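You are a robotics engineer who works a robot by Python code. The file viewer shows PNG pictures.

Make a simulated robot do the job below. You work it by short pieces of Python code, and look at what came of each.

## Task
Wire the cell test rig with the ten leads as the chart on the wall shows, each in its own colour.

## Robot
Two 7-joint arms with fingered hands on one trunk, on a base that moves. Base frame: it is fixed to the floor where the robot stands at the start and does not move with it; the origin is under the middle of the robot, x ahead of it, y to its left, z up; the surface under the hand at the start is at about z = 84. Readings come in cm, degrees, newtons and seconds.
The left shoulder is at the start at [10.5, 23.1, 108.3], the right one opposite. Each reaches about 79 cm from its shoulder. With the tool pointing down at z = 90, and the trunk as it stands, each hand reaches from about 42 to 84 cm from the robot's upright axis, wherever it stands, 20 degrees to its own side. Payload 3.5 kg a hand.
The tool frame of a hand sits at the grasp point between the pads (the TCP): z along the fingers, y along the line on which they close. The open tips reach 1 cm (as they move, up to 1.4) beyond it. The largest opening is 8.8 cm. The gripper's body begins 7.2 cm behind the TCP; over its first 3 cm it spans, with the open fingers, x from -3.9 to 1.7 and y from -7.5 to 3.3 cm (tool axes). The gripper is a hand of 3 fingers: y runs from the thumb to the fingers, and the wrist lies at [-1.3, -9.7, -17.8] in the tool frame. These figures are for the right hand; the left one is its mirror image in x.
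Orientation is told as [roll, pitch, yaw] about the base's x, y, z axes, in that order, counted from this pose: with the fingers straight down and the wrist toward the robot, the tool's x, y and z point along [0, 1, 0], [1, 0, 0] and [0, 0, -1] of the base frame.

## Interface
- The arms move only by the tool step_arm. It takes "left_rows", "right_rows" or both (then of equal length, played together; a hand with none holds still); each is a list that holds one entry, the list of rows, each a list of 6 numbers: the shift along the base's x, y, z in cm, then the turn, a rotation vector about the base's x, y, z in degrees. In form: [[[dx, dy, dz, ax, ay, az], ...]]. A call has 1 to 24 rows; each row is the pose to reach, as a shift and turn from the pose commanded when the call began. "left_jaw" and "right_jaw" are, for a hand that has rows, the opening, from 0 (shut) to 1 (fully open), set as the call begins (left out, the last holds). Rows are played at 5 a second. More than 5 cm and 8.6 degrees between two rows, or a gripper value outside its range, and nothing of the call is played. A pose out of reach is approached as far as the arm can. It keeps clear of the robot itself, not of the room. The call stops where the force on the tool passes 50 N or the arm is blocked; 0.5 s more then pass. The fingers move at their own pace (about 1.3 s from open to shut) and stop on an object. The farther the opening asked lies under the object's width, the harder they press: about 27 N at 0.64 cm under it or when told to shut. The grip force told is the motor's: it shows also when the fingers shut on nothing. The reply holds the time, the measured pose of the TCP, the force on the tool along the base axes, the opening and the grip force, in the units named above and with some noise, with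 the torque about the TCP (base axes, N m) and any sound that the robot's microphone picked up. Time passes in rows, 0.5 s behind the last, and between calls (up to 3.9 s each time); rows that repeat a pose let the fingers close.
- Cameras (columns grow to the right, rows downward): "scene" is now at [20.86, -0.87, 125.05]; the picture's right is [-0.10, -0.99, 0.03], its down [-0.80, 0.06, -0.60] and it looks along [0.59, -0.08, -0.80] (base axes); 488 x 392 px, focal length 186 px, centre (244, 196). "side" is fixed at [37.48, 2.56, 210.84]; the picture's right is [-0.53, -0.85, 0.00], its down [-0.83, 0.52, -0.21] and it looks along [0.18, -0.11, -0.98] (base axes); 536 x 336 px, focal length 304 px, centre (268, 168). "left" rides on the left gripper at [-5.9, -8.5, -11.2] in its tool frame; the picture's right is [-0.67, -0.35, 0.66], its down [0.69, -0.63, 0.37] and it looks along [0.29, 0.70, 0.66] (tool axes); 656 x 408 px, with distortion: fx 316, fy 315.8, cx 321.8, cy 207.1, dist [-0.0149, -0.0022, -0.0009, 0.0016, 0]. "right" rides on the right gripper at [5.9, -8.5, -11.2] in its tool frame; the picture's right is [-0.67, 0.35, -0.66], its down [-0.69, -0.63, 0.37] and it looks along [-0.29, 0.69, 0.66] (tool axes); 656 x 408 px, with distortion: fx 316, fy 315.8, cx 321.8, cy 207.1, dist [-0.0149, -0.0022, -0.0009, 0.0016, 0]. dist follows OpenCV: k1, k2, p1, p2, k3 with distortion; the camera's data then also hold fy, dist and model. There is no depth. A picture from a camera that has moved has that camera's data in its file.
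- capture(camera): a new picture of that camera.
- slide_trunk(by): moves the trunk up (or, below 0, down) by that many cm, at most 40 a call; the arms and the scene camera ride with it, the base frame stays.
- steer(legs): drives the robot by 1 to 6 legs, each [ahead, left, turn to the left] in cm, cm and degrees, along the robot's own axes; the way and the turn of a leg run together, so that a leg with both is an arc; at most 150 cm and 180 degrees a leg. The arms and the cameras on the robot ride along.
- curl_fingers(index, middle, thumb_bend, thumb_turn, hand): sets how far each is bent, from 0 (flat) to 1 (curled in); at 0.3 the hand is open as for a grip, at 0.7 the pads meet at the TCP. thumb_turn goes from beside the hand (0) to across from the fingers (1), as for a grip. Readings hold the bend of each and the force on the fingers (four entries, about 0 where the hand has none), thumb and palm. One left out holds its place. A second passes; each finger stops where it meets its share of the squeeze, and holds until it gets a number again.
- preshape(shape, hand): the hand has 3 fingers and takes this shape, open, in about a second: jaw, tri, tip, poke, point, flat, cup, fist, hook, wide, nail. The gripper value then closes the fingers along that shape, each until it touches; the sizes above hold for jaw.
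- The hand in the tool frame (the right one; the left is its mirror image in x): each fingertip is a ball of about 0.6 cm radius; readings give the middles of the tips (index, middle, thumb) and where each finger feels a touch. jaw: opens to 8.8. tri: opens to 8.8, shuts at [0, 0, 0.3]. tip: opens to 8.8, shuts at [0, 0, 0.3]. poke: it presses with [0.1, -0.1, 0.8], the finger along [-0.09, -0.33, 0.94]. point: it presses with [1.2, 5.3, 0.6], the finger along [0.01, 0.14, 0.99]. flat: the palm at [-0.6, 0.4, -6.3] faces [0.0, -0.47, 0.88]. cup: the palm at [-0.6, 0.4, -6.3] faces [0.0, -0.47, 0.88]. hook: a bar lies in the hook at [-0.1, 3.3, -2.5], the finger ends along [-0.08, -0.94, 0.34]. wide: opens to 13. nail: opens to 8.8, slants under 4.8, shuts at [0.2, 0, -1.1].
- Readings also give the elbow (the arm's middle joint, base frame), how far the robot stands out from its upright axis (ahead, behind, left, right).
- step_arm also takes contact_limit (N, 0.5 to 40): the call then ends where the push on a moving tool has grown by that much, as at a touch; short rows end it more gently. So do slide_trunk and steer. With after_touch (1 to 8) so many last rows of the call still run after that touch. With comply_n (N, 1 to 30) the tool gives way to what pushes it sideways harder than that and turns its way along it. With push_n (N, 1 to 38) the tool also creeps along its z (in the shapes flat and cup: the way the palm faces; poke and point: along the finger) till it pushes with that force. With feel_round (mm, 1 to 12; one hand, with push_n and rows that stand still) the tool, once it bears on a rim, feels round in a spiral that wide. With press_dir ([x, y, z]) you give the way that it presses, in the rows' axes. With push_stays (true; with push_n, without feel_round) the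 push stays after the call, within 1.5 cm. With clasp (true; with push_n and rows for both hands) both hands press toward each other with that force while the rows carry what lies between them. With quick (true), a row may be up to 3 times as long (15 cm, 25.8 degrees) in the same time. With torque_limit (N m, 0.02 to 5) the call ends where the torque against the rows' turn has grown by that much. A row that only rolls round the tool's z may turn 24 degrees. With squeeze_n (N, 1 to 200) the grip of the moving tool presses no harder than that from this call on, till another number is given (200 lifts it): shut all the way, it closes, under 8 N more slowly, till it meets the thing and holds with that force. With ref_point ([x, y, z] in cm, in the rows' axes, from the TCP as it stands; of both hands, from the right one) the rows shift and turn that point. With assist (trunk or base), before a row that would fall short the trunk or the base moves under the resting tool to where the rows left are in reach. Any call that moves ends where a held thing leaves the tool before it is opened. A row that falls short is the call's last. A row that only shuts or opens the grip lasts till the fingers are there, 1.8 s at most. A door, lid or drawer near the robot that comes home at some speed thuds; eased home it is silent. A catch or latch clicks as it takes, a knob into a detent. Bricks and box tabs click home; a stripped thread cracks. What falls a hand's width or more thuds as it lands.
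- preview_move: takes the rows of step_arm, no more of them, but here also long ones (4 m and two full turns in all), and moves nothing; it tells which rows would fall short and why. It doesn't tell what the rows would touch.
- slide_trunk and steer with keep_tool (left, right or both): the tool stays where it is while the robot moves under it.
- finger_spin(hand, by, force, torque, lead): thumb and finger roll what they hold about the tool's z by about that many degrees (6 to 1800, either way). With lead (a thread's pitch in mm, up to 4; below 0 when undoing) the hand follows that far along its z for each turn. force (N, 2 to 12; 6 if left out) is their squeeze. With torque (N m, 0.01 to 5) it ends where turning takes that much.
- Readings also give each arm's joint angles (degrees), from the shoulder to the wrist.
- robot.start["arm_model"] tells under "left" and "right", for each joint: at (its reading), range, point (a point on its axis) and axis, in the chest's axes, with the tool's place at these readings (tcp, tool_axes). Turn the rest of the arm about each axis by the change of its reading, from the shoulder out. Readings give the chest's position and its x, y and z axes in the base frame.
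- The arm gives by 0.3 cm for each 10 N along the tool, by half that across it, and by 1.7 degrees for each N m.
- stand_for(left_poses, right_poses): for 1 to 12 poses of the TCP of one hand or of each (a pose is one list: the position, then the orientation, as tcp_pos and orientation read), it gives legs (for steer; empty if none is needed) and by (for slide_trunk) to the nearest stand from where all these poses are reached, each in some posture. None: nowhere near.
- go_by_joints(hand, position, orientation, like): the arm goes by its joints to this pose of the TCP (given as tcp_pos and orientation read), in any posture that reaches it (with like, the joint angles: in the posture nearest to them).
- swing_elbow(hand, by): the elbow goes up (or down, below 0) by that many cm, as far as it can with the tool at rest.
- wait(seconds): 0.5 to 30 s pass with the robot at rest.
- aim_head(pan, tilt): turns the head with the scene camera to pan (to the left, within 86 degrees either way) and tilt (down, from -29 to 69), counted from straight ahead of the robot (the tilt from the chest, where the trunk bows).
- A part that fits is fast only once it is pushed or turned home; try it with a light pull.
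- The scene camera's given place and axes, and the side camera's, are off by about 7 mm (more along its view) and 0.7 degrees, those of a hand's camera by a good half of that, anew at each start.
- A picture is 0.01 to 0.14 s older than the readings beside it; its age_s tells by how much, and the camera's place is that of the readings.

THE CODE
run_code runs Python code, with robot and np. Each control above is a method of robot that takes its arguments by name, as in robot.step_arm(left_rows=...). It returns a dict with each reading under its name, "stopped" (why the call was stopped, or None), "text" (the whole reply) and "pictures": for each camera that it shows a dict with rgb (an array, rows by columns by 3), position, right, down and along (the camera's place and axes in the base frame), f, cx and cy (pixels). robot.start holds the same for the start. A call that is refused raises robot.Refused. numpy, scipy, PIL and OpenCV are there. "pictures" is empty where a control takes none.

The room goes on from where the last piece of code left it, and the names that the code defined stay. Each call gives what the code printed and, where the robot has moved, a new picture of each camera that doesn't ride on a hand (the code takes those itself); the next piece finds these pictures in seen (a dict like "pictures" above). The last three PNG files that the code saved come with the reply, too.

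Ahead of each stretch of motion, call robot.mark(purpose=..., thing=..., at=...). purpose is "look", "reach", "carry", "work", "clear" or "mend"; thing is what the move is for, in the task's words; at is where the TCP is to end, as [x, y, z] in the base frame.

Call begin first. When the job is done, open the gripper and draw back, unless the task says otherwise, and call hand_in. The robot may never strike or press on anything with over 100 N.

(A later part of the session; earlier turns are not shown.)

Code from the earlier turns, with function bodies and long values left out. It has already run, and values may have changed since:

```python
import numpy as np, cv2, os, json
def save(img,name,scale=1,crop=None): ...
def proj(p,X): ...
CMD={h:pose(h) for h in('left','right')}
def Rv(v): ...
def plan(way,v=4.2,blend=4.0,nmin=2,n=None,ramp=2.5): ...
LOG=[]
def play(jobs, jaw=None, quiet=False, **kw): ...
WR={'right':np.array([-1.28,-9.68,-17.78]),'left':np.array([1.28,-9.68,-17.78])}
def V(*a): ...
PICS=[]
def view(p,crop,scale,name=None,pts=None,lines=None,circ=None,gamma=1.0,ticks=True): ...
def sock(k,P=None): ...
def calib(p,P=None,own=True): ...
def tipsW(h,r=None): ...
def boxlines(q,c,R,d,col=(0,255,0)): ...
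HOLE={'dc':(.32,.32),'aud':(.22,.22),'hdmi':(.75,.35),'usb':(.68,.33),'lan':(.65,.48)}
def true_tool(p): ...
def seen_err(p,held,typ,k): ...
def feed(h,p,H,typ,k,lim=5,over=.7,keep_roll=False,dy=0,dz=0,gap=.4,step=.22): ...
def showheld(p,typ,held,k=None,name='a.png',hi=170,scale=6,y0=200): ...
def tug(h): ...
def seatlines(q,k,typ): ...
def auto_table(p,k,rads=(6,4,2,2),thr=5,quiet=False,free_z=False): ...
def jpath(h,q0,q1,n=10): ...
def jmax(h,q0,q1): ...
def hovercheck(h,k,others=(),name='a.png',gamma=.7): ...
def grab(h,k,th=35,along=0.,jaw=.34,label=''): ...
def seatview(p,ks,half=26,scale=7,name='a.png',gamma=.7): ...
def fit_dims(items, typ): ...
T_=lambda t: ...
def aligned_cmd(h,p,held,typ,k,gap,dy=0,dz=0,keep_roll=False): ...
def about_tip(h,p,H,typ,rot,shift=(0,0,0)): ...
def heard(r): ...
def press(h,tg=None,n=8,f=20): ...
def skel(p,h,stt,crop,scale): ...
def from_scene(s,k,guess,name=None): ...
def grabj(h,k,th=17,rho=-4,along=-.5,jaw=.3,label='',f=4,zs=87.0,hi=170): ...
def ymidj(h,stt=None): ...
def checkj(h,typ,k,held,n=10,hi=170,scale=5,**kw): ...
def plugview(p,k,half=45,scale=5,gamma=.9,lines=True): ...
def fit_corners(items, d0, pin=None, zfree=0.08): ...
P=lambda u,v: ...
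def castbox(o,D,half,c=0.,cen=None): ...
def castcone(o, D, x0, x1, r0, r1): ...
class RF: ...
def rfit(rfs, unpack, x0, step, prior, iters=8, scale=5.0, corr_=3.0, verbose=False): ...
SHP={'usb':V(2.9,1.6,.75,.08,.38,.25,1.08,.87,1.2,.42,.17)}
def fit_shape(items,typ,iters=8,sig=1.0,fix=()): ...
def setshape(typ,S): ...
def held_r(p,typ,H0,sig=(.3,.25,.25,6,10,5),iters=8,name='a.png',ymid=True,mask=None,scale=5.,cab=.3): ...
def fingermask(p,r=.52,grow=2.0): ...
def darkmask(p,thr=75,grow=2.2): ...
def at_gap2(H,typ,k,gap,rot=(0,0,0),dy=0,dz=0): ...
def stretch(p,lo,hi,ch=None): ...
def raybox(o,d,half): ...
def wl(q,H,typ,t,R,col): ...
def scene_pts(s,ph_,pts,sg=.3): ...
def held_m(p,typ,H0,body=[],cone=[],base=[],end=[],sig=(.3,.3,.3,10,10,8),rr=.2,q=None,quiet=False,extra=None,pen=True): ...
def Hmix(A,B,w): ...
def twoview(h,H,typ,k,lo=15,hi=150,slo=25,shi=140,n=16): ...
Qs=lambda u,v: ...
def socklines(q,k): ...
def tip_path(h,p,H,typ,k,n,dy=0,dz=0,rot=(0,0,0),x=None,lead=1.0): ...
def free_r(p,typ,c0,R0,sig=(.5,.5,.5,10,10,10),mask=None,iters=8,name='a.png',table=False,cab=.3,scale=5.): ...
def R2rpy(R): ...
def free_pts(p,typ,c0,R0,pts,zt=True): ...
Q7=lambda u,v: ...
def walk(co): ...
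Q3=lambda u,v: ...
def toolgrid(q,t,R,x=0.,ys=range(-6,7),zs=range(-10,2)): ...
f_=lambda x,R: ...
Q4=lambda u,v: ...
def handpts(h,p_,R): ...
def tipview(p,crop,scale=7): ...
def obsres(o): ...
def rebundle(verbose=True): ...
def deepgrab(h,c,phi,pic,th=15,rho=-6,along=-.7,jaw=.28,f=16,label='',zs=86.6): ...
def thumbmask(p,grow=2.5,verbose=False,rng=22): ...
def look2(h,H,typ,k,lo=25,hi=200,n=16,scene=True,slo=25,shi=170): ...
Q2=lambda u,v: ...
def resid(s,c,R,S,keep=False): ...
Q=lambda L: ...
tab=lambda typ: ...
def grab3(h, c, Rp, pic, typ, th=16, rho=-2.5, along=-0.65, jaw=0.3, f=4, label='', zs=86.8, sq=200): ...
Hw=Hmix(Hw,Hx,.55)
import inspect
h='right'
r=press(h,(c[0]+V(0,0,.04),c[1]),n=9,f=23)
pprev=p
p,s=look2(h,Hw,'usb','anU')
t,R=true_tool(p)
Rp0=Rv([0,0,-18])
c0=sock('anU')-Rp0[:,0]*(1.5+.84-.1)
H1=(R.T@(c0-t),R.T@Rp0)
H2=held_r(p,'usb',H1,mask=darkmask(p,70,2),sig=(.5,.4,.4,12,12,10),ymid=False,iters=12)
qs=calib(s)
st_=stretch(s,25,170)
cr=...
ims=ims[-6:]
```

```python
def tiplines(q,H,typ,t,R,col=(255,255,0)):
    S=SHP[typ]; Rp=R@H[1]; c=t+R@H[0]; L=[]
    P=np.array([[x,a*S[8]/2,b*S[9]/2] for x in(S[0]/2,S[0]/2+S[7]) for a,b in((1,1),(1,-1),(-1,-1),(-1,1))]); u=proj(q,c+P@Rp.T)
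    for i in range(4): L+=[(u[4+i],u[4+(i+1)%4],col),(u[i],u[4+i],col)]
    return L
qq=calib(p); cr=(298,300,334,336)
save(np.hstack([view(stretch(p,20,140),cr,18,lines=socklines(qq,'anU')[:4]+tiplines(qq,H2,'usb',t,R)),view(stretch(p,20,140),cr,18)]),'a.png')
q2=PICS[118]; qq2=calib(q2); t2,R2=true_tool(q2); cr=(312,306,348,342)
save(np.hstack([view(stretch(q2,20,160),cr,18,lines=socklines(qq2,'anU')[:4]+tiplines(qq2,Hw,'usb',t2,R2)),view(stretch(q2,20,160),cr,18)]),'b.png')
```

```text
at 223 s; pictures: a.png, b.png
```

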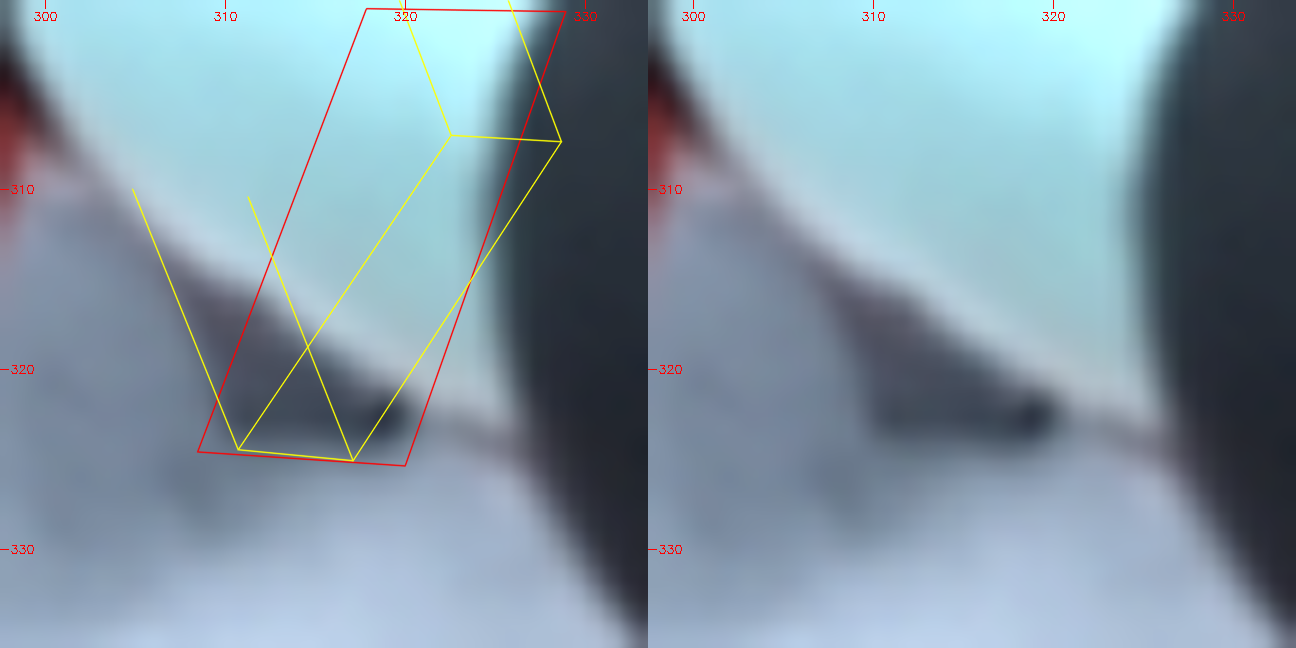

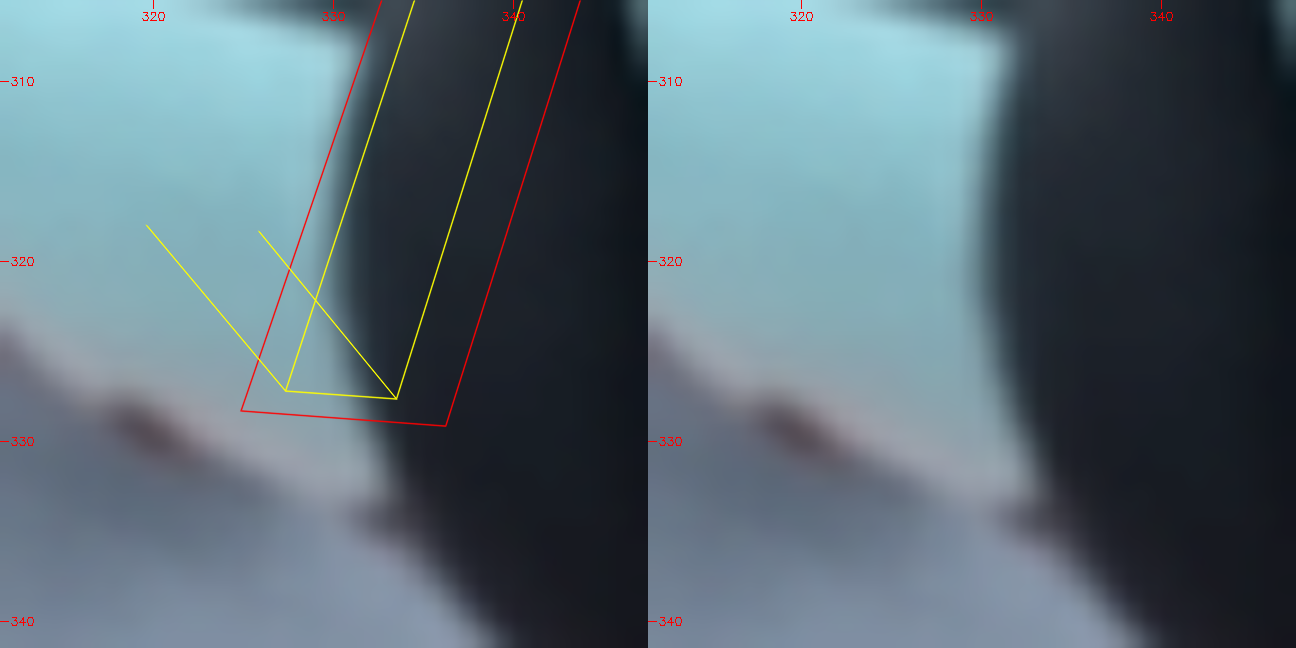

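```python
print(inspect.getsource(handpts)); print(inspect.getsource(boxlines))
for yaw in(0,6,10,14):
    tg=about_tip(h,p,H2,'usb',[0,0,yaw],(0,-(18-yaw)*np.pi/180*2.7,0)); P=handpts(h,*tg)
    print(yaw,tg[0],'wrist',tg[0]+tg[1]@WR[h]); 
    try: print({k:v.round(1) for k,v in P.items()})
    except Exception as e: print(np.array(P)[np.argsort(-np.array(P)[:,0])[:4]].round(1))
# height of the analyser's top front edge from the head camera
qs=calib(s); save(view(s['rgb'],(260,90,400,190),9),'a.png')
for uv in[(283,115),(300,116),(385,127)]: 
    d=qs['along']+qs['right']*(uv[0]-qs['cx'])/qs['f']+qs['down']*(uv[1]-qs['cy'])/qs['f']; print(uv,qs['position']+d*(66.4-qs['position'][0])/d[0])
```

```text
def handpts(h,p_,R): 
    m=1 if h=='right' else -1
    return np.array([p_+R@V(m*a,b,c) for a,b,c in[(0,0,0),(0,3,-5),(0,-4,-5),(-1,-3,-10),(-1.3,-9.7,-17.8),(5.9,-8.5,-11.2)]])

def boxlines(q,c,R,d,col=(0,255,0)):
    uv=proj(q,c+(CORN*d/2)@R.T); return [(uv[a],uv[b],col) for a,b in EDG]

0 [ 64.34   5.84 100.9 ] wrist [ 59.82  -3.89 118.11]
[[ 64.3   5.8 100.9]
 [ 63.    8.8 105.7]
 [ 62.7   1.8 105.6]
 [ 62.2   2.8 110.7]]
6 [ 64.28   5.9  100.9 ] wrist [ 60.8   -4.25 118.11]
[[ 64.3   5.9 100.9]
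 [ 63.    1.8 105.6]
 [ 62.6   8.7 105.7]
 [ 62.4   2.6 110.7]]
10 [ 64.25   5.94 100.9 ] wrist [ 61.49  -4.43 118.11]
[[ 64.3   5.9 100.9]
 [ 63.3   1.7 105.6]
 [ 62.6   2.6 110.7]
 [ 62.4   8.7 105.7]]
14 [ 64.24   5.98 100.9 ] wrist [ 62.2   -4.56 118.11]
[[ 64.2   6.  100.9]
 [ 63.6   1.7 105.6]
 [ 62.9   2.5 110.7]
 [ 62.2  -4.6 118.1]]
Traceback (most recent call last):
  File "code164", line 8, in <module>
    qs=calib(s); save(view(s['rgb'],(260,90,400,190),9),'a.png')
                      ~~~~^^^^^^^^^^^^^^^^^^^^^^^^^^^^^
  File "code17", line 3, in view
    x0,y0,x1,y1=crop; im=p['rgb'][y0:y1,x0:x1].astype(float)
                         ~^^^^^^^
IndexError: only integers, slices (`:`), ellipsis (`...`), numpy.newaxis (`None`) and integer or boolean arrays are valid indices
at 223 s; pictures: none, as the robot has not moved
```

```python
robot.mark(purpose='work',thing='white lead: square the plug in ANALYSER USB',at=[64.3,5.8,100.9])
tg=about_tip(h,p,H2,'usb',[0,-1,5],(0,-.72,0)); c=CMD[h]
r=play({h:plan([c,tg],n=4,ramp=1)+[tg]},push_n=8,press_dir=[1,0,0])
p,s=look2(h,H2,'usb','anU')
t,R=true_tool(p)
Rp0=Rv([0,0,-3]); c0=sock('anU')-Rp0[:,0]*(1.5+.84-.2)
H3=held_r(p,'usb',(R.T@(c0-t),R.T@Rp0),mask=darkmask(p,70,2),sig=(.5,.4,.4,12,12,10),ymid=False,iters=12,name='c.png')
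print(seen_err(p,H3,'usb','anU'))
```

```text
right tcp [63.97, 5.82, 101.0] [-18.2, -1.2, 92.8] F [-13.3, 9.5, 0.8] M [0.07, 0.03, 0.19] w 0.9 g 26.6 ff [20.0, 13.1, 0.0, 0.1, 23.7, 0.0]
   q [103.8, 54.4, -68.3, 73.3, 138.3, -74.7, -38.5] elbow [37.45, -21.85, 112.74] tips [[0.56, 1.43, 0.36], [-0.85, 1.31, 0.45], [0.66, -0.79, 0.05]]
   stopped: None | clock: 224.8 | right joints allow a turn about the tool's z of: [190.0, -60.0]
true-reading [-0.07  0.05  0.06] rot [-0.04 -0.12 -0.17] {'monV': (20, 0.36), 'mon12': (3, 0.32), 'anU': (3, 0.44), 'anL': (1, 2.06), 'cU': (19, 0.39), 'c19': (16, 0.38), 'cL': (19, 0.24), 'p12': (17, 0.08), 'p19': (17, 0.12), 'p5': (18, 0.13), 'p9': (6, 0.08), 'h1': (1, 0.03)}
scene crop (280, 150, 306, 176)
crop (265, 230, 340, 335) err (array([-0.24, -0.8 ,  0.12]), array([  0.83,   0.83, -12.39]))
thumb shift [ -2 -14] 0.86
held change [-0.28 -0.31  0.23 -4.83  1.76  3.  ] +- [0.01 0.02 0.03 0.5  0.53 0.37] tip sd [0.03 0.04] rms 9.1
  tips in plug [[-0.43, 1.28, -0.1], [0.93, 1.19, 0.3], [-0.51, -0.96, -0.06]] touch [[-0.36, 0.91, -0.17], [0.74, 0.91, 0.23], [-0.46, -0.72, -0.09]]
(array([-0.1 , -0.19,  0.15]), array([-4.78,  1.88, -0.  ]))
at 225 s; pictures: scene, side, b.png, a.png, c.png
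```

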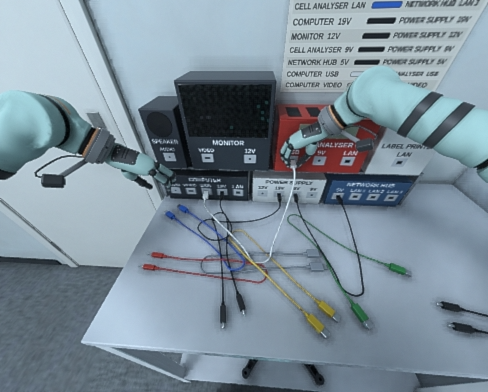

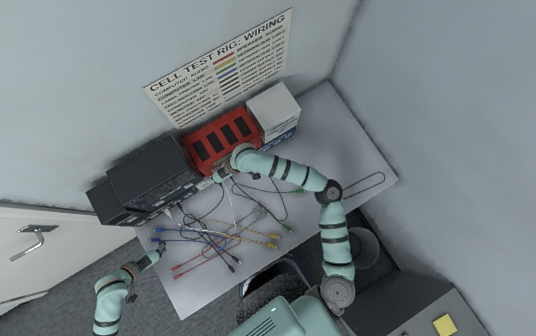

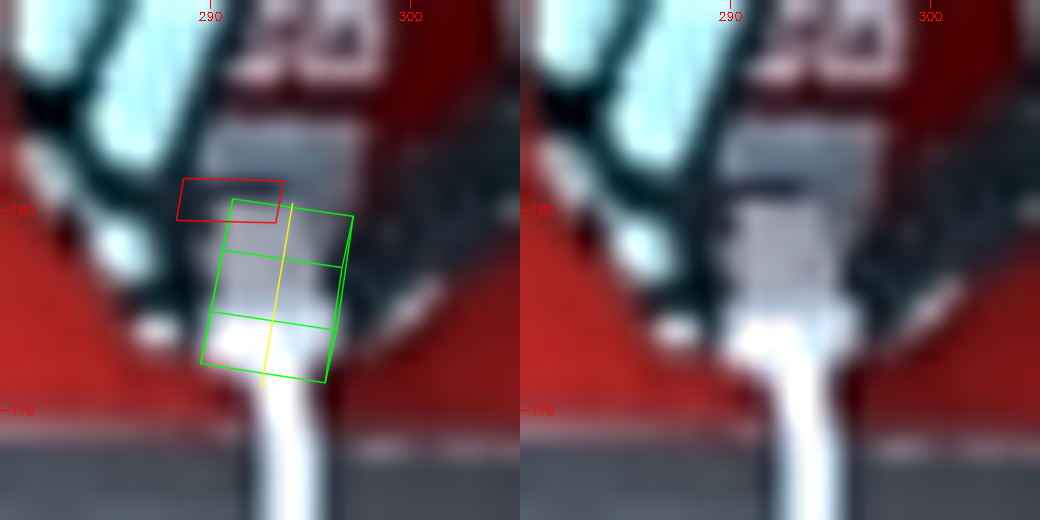

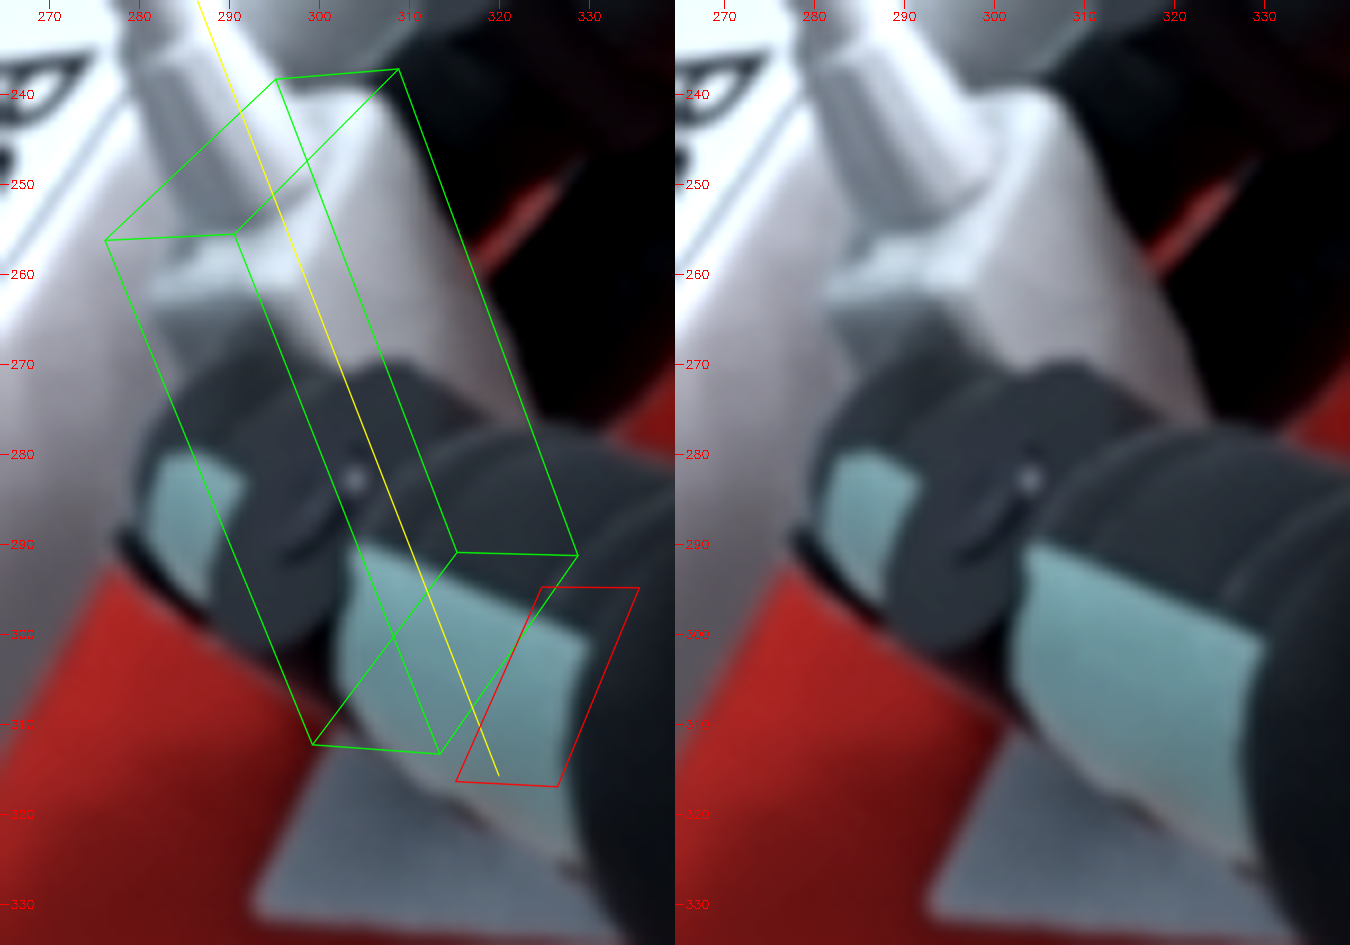

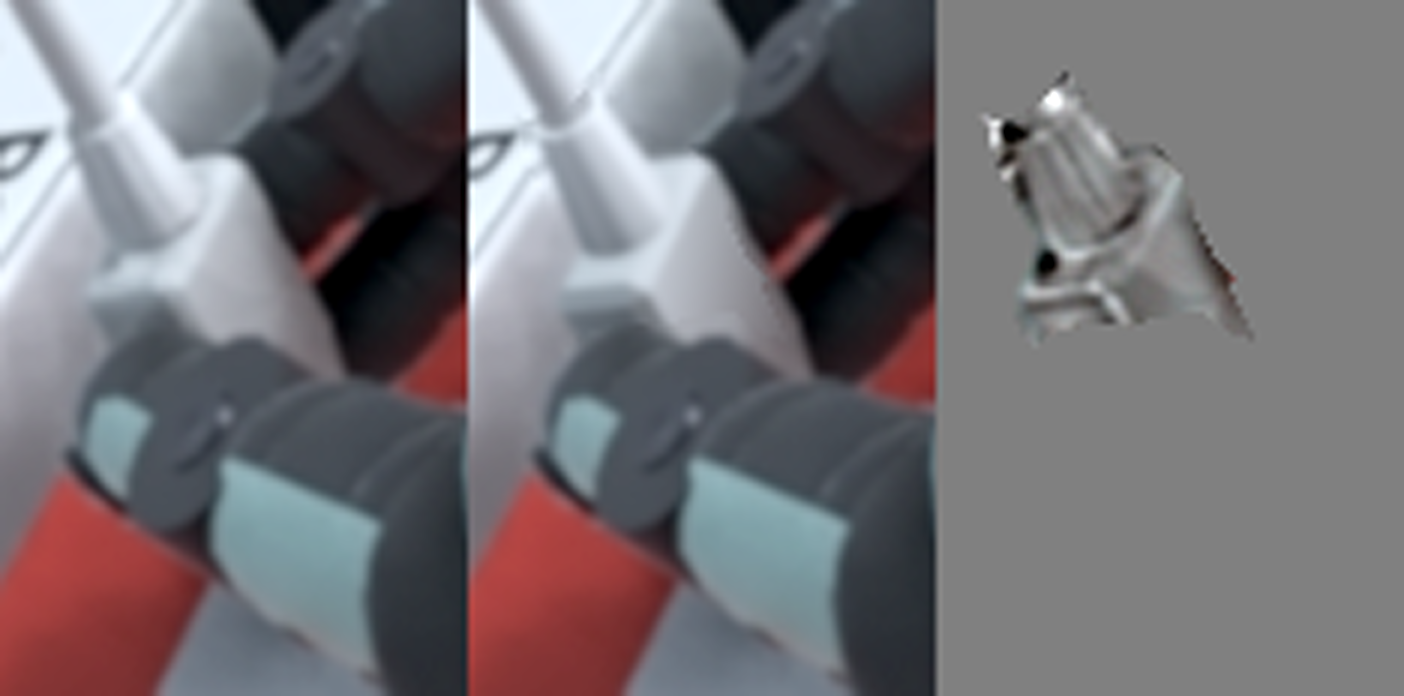

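```python
qs=calib(s)
for uv in[(283,115),(300,116),(385,127)]: 
    d=qs['along']+qs['right']*(uv[0]-qs['cx'])/qs['f']+qs['down']*(uv[1]-qs['cy'])/qs['f']; print(uv,qs['position']+d*(66.4-qs['position'][0])/d[0])
tg=about_tip(h,p,H3,'usb',[2,-1,4],(-.35,.42,-.08)); c=CMD[h]
r=play({h:plan([c,tg],n=3,ramp=1)+[tg]})
p,s=look2(h,H3,'usb','anU')
t,R=true_tool(p)
H4=held_r(p,'usb',H3,mask=darkmask(p,70,2),sig=(.5,.4,.4,12,12,10),ymid=False,iters=12,name='c.png')
print(seen_err(p,H4,'usb','anU'))
```

```text
(283, 115) [ 66.4    9.87 112.31]
(300, 116) [ 66.4    5.89 112.13]
(385, 127) [ 66.4  -14.4  109.82]
right tcp [63.75, 5.86, 100.81] [-19.6, -2.5, 96.4] F [-6.5, 5.3, 1.7] M [0.0, -0.04, 0.09] w 0.91 g 27.5 ff [19.0, 11.1, 0.0, 0.0, 25.7, 0.0]
   q [101.8, 54.7, -66.1, 73.8, 139.7, -74.7, -42.9] elbow [37.47, -21.85, 112.2] tips [[0.56, 1.43, 0.36], [-0.85, 1.31, 0.45], [0.66, -0.79, 0.05]]
   stopped: None | clock: 225.8 | right joints allow a turn about the tool's z of: [190.0, -70.0]
true-reading [ 0.06 -0.01  0.02] rot [-0.09  0.01  0.02] {'monV': (20, 0.33), 'anU': (5, 0.02), 'anL': (1, 1.69), 'c19': (16, 0.44), 'cL': (20, 0.21), 'p12': (17, 0.11), 'p19': (18, 0.18), 'p5': (17, 0.18), 'p9': (6, 0.1), 'h1': (3, 1.79)}
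scene crop (280, 150, 306, 176)
crop (265, 230, 340, 335) err (array([-0.19, -0.06, -0.02]), array([-3.26,  0.51,  3.36]))
thumb shift [ -2 -13] 0.86
held change [-0.1  -0.26  0.23  0.56 -4.2  -2.61] +- [0.02 0.03 0.03 0.52 0.55 0.4 ] tip sd [0.04 0.04] rms 7.9
  tips in plug [[-0.42, 1.52, -0.31], [0.97, 1.5, -0.02], [-0.4, -0.72, -0.25]] touch [[-0.45, 1.16, -0.43], [0.98, 1.18, 0.04], [-0.28, -0.39, -0.33]]
(array([-0.28, -0.41,  0.4 ]), array([-2.58, -3.75,  0.87]))
at 226 s; pictures: scene, side, b.png, a.png, c.png
```

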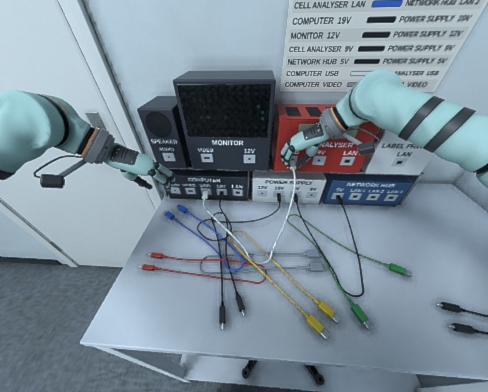

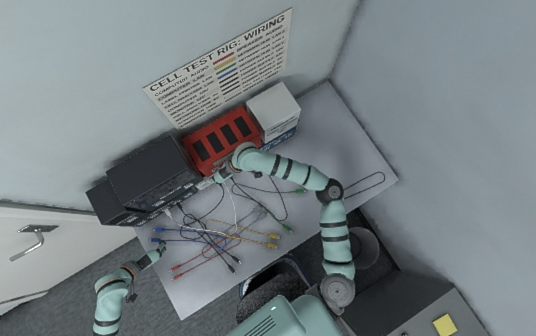

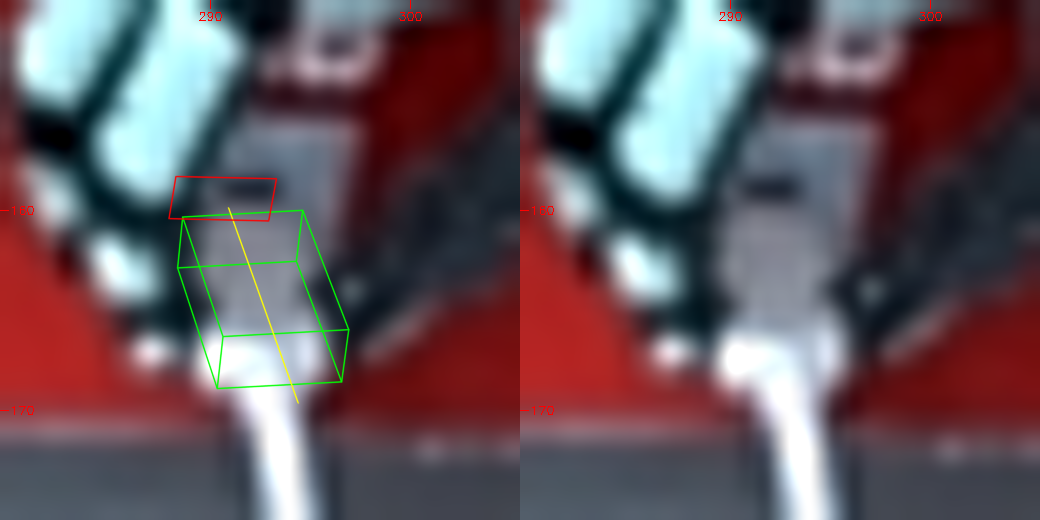

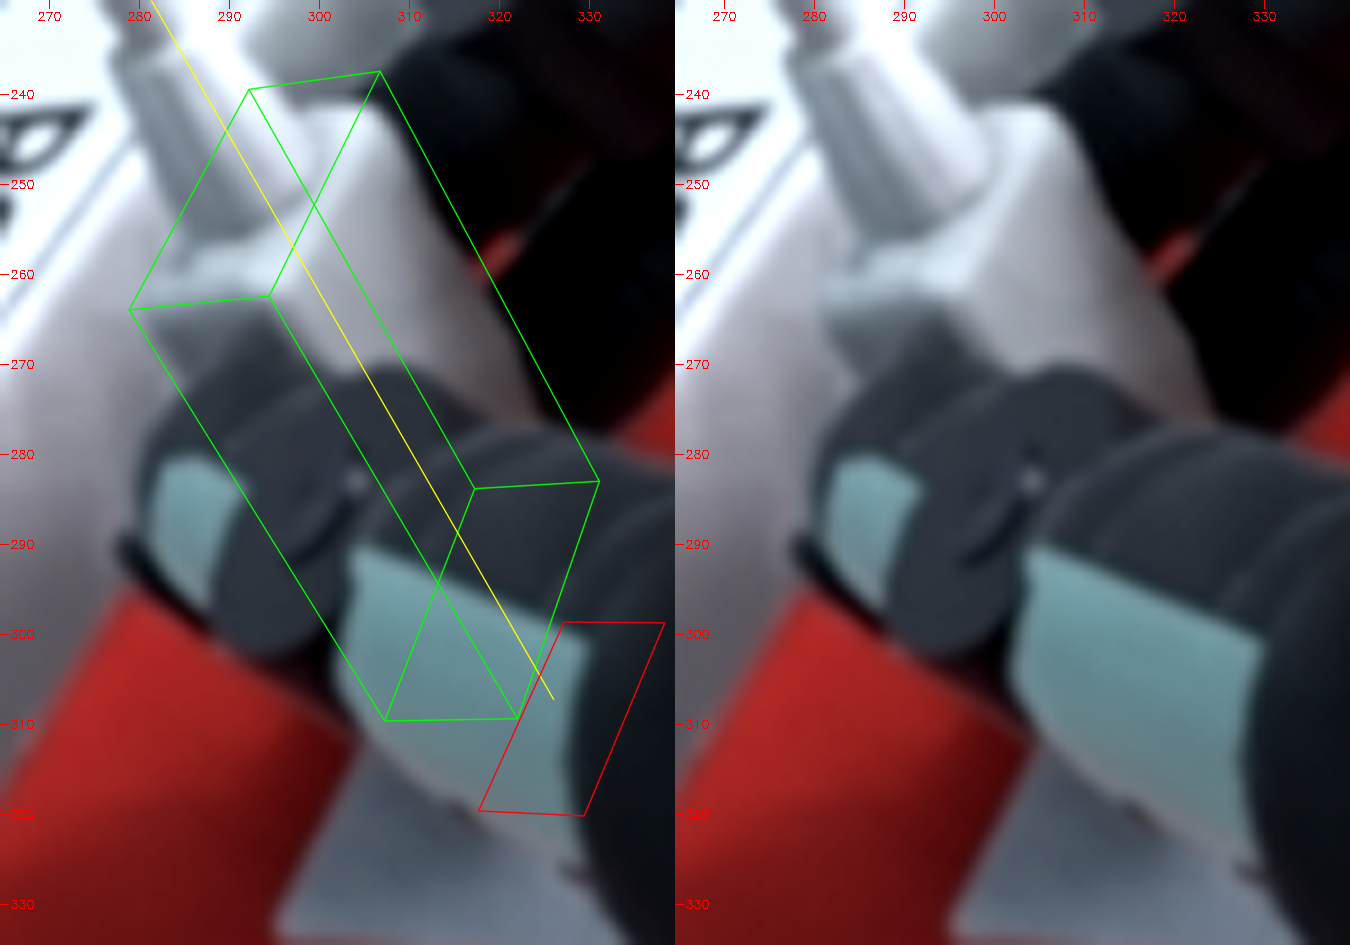

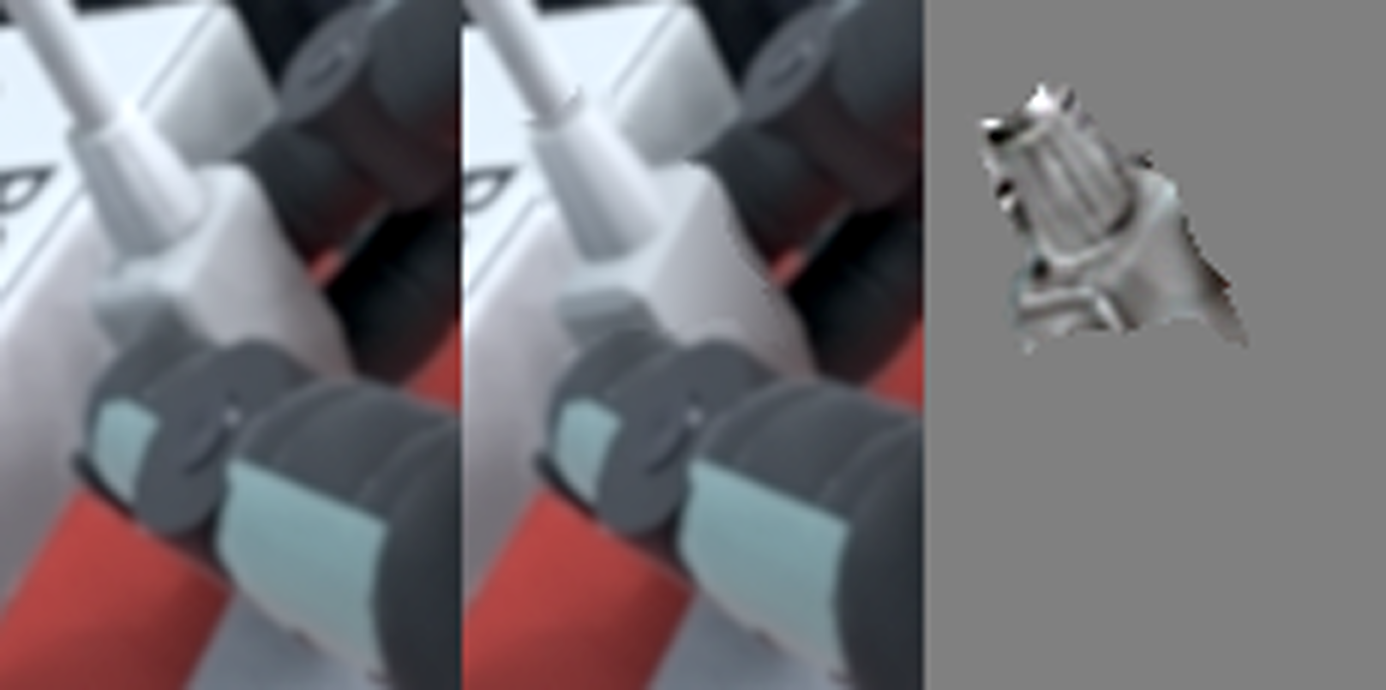

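```python
c=CMD[h]; tg=(c[0]+V(0,.27,.03),c[1])
r=play({h:plan([c,tg],n=2,ramp=1)+[tg]*3},push_n=6,press_dir=[1,0,0]); print(r['right_mean force'])
p,s=look2(h,H3,'usb','anU')
```

```text
right tcp [63.96, 6.07, 100.82] [-19.6, -2.7, 96.3] F [-4.7, 2.7, 0.2] M [-0.01, 0.03, 0.04] w 0.89 g 27.4 ff [18.7, 10.5, 0.0, 0.0, 26.7, 0.0]
   q [102.1, 54.4, -66.2, 73.7, 139.3, -74.6, -42.5] elbow [37.35, -21.7, 112.47] tips [[0.54, 1.32, 0.36], [-0.83, 1.2, 0.41], [0.66, -0.79, 0.05]]
   stopped: None | clock: 227.0 | right joints allow a turn about the tool's z of: [190.0, -60.0]
[-5.75, 2.91, 1.47]
true-reading [-0.11 -0.    0.03] rot [-0.2  -0.14 -0.1 ] {'monV': (20, 0.35), 'anU': (6, 0.17), 'cU': (19, 0.4), 'c19': (16, 0.41), 'cL': (17, 0.3), 'p12': (18, 0.07), 'p19': (18, 0.16), 'p5': (18, 0.17), 'p9': (3, 0.12), 'h1': (1, 1.73)}
scene crop (279, 150, 305, 176)
crop (265, 230, 340, 335) err (array([-0.15,  0.15, -0.  ]), array([-3.27,  0.47,  3.25]))
at 227 s; pictures: scene, side, b.png, a.png
```

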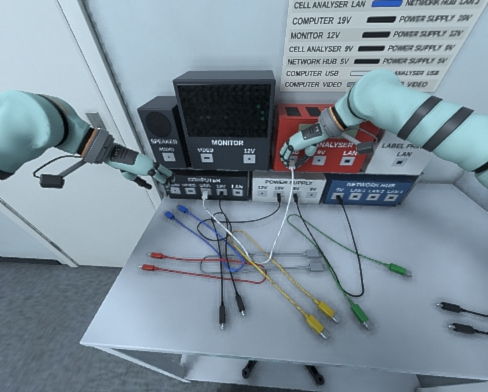

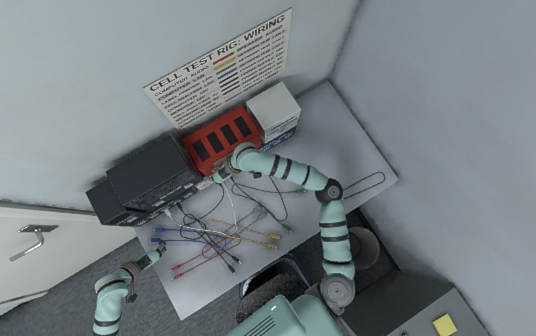

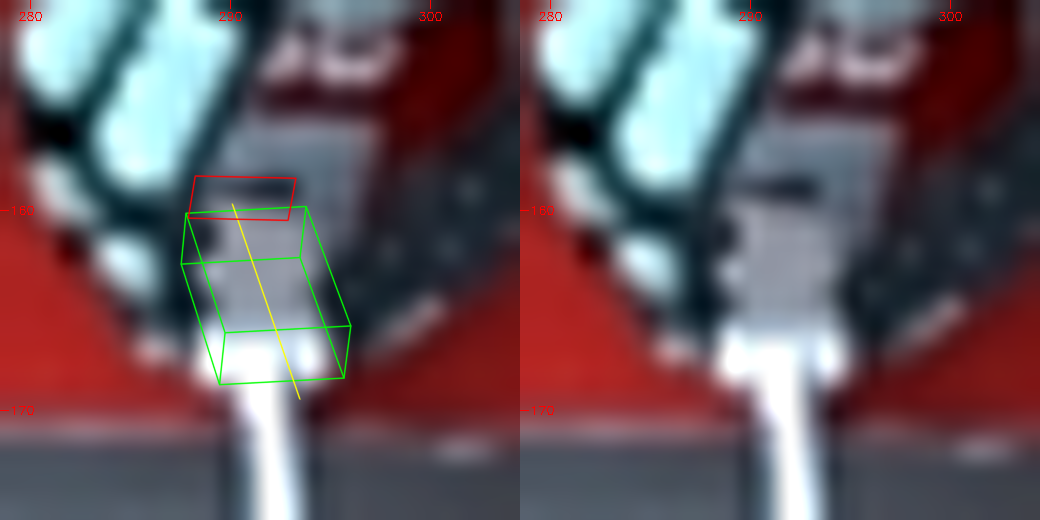

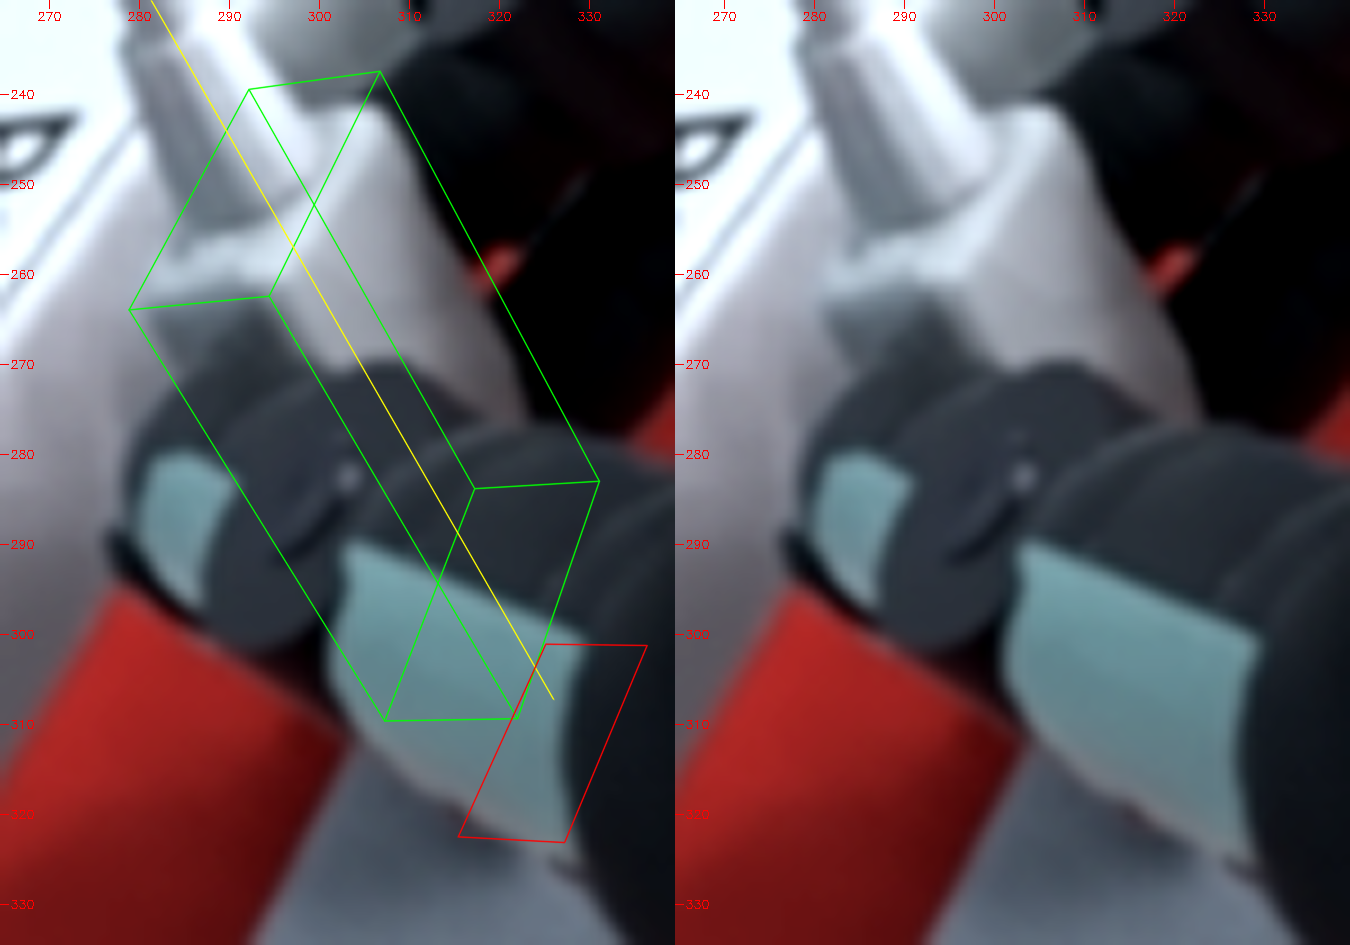

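```python
print(type(LOG),len(LOG),type(LOG[-1]))
for e in LOG:
    r_=e if isinstance(e,dict) else e[-1]
    for hh in('left','right'):
        try:
            P=r_[hh+'_tcp_pos']
        except Exception: continue
        if P[0]>62.5:
            hd=[l for l in r_['text'].split('\n') if 'heard' in l]
            print(r_['clock'],hh[0],P,r_[hh+'_orientation'],'F',r_.get(hh+'_mean force') or r_[hh+'_wrist_force'],'ff',[r_[hh+'_finger forces'][i] for i in(0,1,4)],'t',[t_[:2] for t_ in r_[hh+'_fingertips']],hd)
```

```text
<class 'list'> 85 <class 'dict'>
19.9 r [62.68, 2.91, 88.85] [-31.2, -16.8, 91.0] F [-0.4, -0.3, -0.1] ff [19.7, 7.6, 26.1] t [[0.64, 0.85], [-0.61, 0.66], [0.06, -0.91]] []
22.4 r [63.79, 3.19, 89.09] [-35.4, -17.2, 93.2] F [-1.8, 1.7, 1.2] ff [20.4, 6.8, 25.9] t [[0.64, 0.85], [-0.68, 0.57], [0.26, -1.0]] []
24.1 r [63.99, 3.06, 89.02] [-35.2, -17.3, 93.3] F [-9.2, 0.55, 0.88] ff [20.9, 6.3, 27.4] t [[0.64, 0.85], [-0.68, 0.57], [0.26, -1.0]] []
26.2 r [64.6, 3.03, 89.15] [-35.2, -17.2, 93.0] F [-14.61, -0.75, 0.81] ff [19.5, 8.2, 29.8] t [[0.64, 0.85], [-0.68, 0.7], [0.45, -1.08]] ['heard: snap']
27.6 r [64.28, 2.77, 88.76] [-35.5, -17.2, 92.6] F [-1.05, -1.61, 0.3] ff [20.2, 0.0, 23.9] t [[0.59, 0.93], [-0.96, -0.29], [-0.01, -0.83]] []
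46.1 r [62.89, -10.12, 88.54] [-35.1, 0.0, 89.7] F [-0.3, 0.4, 0.1] ff [9.2, 0.0, 9.2] t [[0.08, 0.9], [-0.67, -0.04], [-0.07, -1.04]] []
48.4 r [64.42, -10.05, 88.32] [-29.3, -2.0, 90.2] F [-0.2, -0.9, 0.1] ff [19.7, 0.0, 20.1] t [[0.06, 0.9], [-0.67, -0.04], [0.12, -0.86]] []
55.9 r [65.3, -10.05, 88.72] [-22.8, -1.0, 94.5] F [-10.5, -0.63, 0.31] ff [24.4, 0.1, 26.1] t [[0.06, 0.9], [-0.67, -0.04], [0.6, -0.83]] []
57.2 r [64.91, -9.95, 88.53] [-31.8, -0.5, 94.6] F [-3.29, -1.62, 0.7] ff [23.6, 0.1, 25.8] t [[0.06, 0.9], [-0.67, -0.04], [0.38, -0.86]] []
59.1 r [65.69, -10.16, 88.56] [-31.6, -0.5, 94.7] F [-11.85, -1.33, 0.36] ff [25.1, 0.0, 26.8] t [[0.06, 0.9], [-0.67, -0.04], [0.38, -0.86]] ['heard: snap']
60.3 r [65.26, -10.24, 88.42] [-32.0, -0.5, 94.5] F [-3.26, -1.76, -0.48] ff [22.6, 0.0, 24.6] t [[0.06, 0.9], [-0.67, -0.04], [-0.23, -0.91]] []
77.7 r [62.62, 26.93, 88.42] [-36.7, 0.9, 90.3] F [-0.9, 0.5, -1.2] ff [10.5, 0.0, 10.6] t [[0.15, 0.62], [-0.79, -0.27], [-0.29, -1.25]] []
79.2 r [63.56, 26.98, 87.92] [-32.0, 1.6, 73.8] F [-0.3, -0.6, 0.2] ff [11.9, 0.0, 12.1] t [[0.15, 0.62], [-0.79, -0.27], [-0.13, -1.24]] []
81.6 r [64.28, 26.91, 88.33] [-30.7, 1.7, 79.8] F [-1.9, 1.2, -0.3] ff [25.5, 0.1, 24.5] t [[0.05, 0.68], [-0.75, -0.14], [0.07, -1.12]] []
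83.6 r [65.03, 27.1, 88.49] [-30.7, 1.8, 84.9] F [-14.76, 3.57, 0.64] ff [26.9, 0.0, 26.8] t [[0.05, 0.68], [-0.7, -0.19], [0.64, -1.04]] []
85.4 r [65.59, 26.88, 88.44] [-30.7, 1.9, 92.9] F [-15.92, 3.14, 0.91] ff [33.7, 0.1, 26.2] t [[0.05, 0.68], [-0.7, -0.19], [0.69, -1.09]] ['heard: snap']
86.7 r [65.18, 26.68, 88.43] [-31.1, 1.9, 92.6] F [-2.08, 4.19, 1.32] ff [27.3, 0.0, 23.7] t [[0.08, 0.81], [-0.7, -0.19], [0.28, -0.94]] []
104.4 r [62.79, 8.23, 88.31] [-17.0, -3.9, 92.0] F [0.1, 0.8, 0.4] ff [16.9, 9.6, 26.5] t [[0.49, 0.89], [-0.75, 0.82], [0.18, -1.0]] []
106.5 r [63.94, 8.3, 88.47] [-16.3, -3.7, 93.1] F [-0.9, 2.4, 0.6] ff [17.7, 9.9, 26.5] t [[0.49, 0.89], [-0.84, 0.93], [0.18, -1.0]] []
108.3 r [64.68, 8.29, 88.69] [-16.2, -3.6, 93.3] F [-8.84, -0.1, 0.37] ff [18.0, 8.2, 26.4] t [[0.66, 0.89], [-0.97, 0.89], [0.25, -0.93]] ['heard: snap']
109.7 r [64.49, 8.17, 88.5] [-16.5, -3.7, 93.0] F [-1.55, -1.28, 0.45] ff [15.9, 8.9, 26.8] t [[0.66, 0.89], [-0.98, 1.0], [-0.13, -0.87]] []
136.2 r [62.99, 31.91, 88.68] [-25.4, -15.3, 90.1] F [0.0, -0.1, 0.0] ff [17.7, 6.2, 23.9] t [[0.57, 0.87], [-0.89, 0.81], [0.0, -1.19]] []
137.5 r [63.49, 31.89, 88.98] [-25.4, -15.4, 90.1] F [-2.4, -0.7, 0.1] ff [21.0, 1.8, 22.0] t [[0.57, 0.87], [-0.97, -0.06], [-0.18, -1.19]] []
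139.7 r [62.97, 31.76, 88.56] [-29.6, -12.7, 77.4] F [-0.7, 1.5, -0.7] ff [22.5, 0.1, 22.7] t [[0.57, 0.87], [-0.97, -0.06], [-0.18, -1.19]] []
141.7 r [63.77, 31.91, 88.73] [-30.0, -12.8, 77.5] F [-2.7, 0.2, 0.7] ff [23.1, 0.0, 23.7] t [[0.51, 0.99], [-0.97, -0.06], [0.6, -1.21]] []
144.2 r [63.53, 31.95, 88.74] [-32.1, 0.7, 96.8] F [-4.32, -5.89, 0.34] ff [19.7, 0.0, 25.2] t [[0.59, 0.85], [-0.97, -0.06], [0.12, -1.39]] []
146.3 r [64.46, 32.34, 88.72] [-33.3, -0.9, 95.3] F [-8.59, -4.85, 1.66] ff [0.1, 0.1, 0.0] t [[0.45, 0.19], [-0.89, 0.19], [-0.09, -0.56]] []
150.7 r [62.72, 31.36, 86.09] [-27.0, -0.3, 93.0] F [-0.4, -0.1, 0.1] ff [0.1, 0.0, 0.0] t [[0.36, -0.28], [-1.0, 0.31], [-0.27, 0.22]] []
155.5 r [63.59, 29.61, 86.82] [-26.9, 6.1, 91.9] F [-0.7, 0.4, -0.2] ff [0.0, 0.0, 0.1] t [[0.47, -0.63], [-1.19, 0.42], [-0.29, 0.52]] []
158.7 r [62.96, 31.49, 85.76] [-26.9, 6.2, 91.8] F [0.48, 0.08, 4.96] ff [0.0, 0.0, 0.0] t [[0.31, -0.54], [-1.0, 0.14], [-0.21, 0.93]] []
196.9 l [62.54, 31.83, 88.08] [15.7, -1.7, -89.0] F [0.6, -0.2, -1.2] ff [7.5, 3.5, 10.5] t [[-0.65, 1.33], [0.88, 1.27], [0.21, -0.98]] []
198.2 l [62.95, 31.84, 88.53] [22.6, -2.1, -88.3] F [0.0, -0.7, 0.1] ff [8.1, 3.2, 10.8] t [[-0.65, 1.33], [0.93, 1.09], [0.14, -1.01]] []
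200.0 l [63.38, 31.79, 88.48] [23.5, -3.6, -87.7] F [-0.3, -1.3, -0.2] ff [10.7, 6.0, 14.6] t [[-0.65, 1.33], [0.88, 1.07], [-0.15, -1.0]] []
201.4 l [63.66, 31.86, 88.77] [23.3, -4.8, -89.0] F [-5.89, -1.11, 0.81] ff [11.5, 5.2, 15.1] t [[-0.45, 1.27], [0.88, 1.07], [-0.15, -1.0]] []
202.8 l [63.97, 31.87, 88.69] [27.4, -5.2, -89.4] F [-12.89, -0.98, 1.24] ff [17.8, 8.1, 25.5] t [[-0.64, 1.29], [0.88, 1.07], [-0.22, -0.88]] []
204.6 l [64.51, 31.85, 88.67] [29.0, -5.2, -89.6] F [-16.67, 1.59, 4.5] ff [17.1, 10.0, 28.5] t [[-0.77, 1.34], [0.88, 1.07], [-0.44, -0.87]] ['heard: snap']
205.8 l [64.27, 31.92, 88.5] [29.4, -5.2, -89.2] F [-1.98, 2.12, 5.85] ff [15.9, 14.6, 26.0] t [[-0.74, 1.24], [0.99, 1.05], [-0.18, -0.89]] []
220.9 r [63.32, 6.3, 100.67] [-17.4, -0.6, 87.5] F [-1.1, 1.7, 0.0] ff [16.8, 10.0, 25.3] t [[0.74, 1.0], [-0.79, 0.99], [0.2, -1.22]] []
223.2 r [64.34, 6.69, 100.9] [-17.4, -0.8, 87.5] F [-12.47, 6.99, 0.21] ff [21.2, 8.7, 25.7] t [[0.56, 1.43], [-0.79, 0.99], [0.91, -0.8]] []
224.8 r [63.97, 5.82, 101.0] [-18.2, -1.2, 92.8] F [-13.3, 9.5, 0.8] ff [20.0, 13.1, 23.7] t [[0.56, 1.43], [-0.85, 1.31], [0.66, -0.79]] []
225.8 r [63.75, 5.86, 100.81] [-19.6, -2.5, 96.4] F [-6.5, 5.3, 1.7] ff [19.0, 11.1, 25.7] t [[0.56, 1.43], [-0.85, 1.31], [0.66, -0.79]] []
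227.0 r [63.96, 6.07, 100.82] [-19.6, -2.7, 96.3] F [-5.75, 2.91, 1.47] ff [18.7, 10.5, 26.7] t [[0.54, 1.32], [-0.83, 1.2], [0.66, -0.79]] []
at 227 s; pictures: none, as the robot has not moved
```

```python
robot.mark(purpose='mend',thing='white lead: free the tip from the rim of ANALYSER USB',at=[63.5,6.0,100.8])
pstuck=p
H5=held_r(pstuck,'usb',H3,mask=darkmask(p,70,2),sig=(.4,.3,.3,8,8,6),ymid=True,iters=12,name=None); print('stuck',seen_err(pstuck,H5,'usb','anU'))
c=CMD[h]; tg=(c[0]+V(-.55,0.05,0),c[1])
r=play({h:plan([c,tg],n=2,ramp=1)+[tg]})
p,s=look2(h,H5,'usb','anU')
H6=held_r(p,'usb',H5,mask=darkmask(p,70,2),sig=(.4,.3,.3,8,8,6),ymid=True,iters=12,name='c.png'); print('free',seen_err(p,H6,'usb','anU'))
```

```text
thumb shift [ -3 -14] 0.88
held change [ 0.11  0.01 -0.08  0.05 -2.05 -4.28] +- [0.02 0.02 0.02 0.5  0.5  0.47] tip sd [0.03 0.04] rms 8.6
  tips in plug [[-0.6, 1.12, -0.0], [0.73, 1.12, 0.37], [-0.55, -1.02, 0.04]] touch [[-0.65, 0.92, -0.11], [0.69, 0.81, 0.26], [-0.5, -0.66, 0.03]]
stuck (array([-0.04, -0.01,  0.01]), array([-3.18, -1.7 , -0.97]))
right tcp [63.56, 5.81, 100.67] [-19.7, -2.5, 96.1] F [0.8, -0.1, 0.0] M [-0.02, 0.0, -0.02] w 0.88 g 27.1 ff [19.4, 8.0, 0.1, 0.1, 27.7, 0.1]
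   q [101.8, 55.5, -66.2, 75.8, 138.6, -73.8, -41.7] elbow [37.14, -22.44, 111.96] tips [[0.6, 1.34, 0.38], [-0.98, 1.15, 0.4], [0.55, -0.93, 0.18]]
   stopped: None | clock: 228.0 | right joints allow a turn about the tool's z of: [190.0, -80.0]
true-reading [-0.06  0.03  0.02] rot [-0.11 -0.09  0.01] {'monV': (20, 0.31), 'anU': (5, 0.13), 'c19': (16, 0.34), 'cL': (18, 0.23), 'p12': (18, 0.06), 'p19': (17, 0.13), 'p5': (18, 0.15), 'p9': (3, 0.02)}
scene crop (279, 151, 305, 177)
crop (265, 230, 340, 335) err (array([-0.38, -0.24, -0.15]), array([-3.25, -1.72, -1.16]))
thumb shift [ -2 -12] 0.9
held change [-0.06 -0.09 -0.01  1.42  7.22  3.18] +- [0.02 0.02 0.02 0.45 0.51 0.51] tip sd [0.04 0.03] rms 9.0
  tips in plug [[-0.51, 1.26, -0.13], [0.94, 1.14, 0.52], [-0.37, -1.02, -0.07]] touch [[-0.48, 0.89, -0.21], [0.83, 0.83, 0.42], [-0.4, -0.75, -0.08]]
free (array([-0.46, -0.22, -0.46]), array([-1.8 ,  5.57,  1.84]))
at 228 s; pictures: scene, side, b.png, a.png, c.png
```

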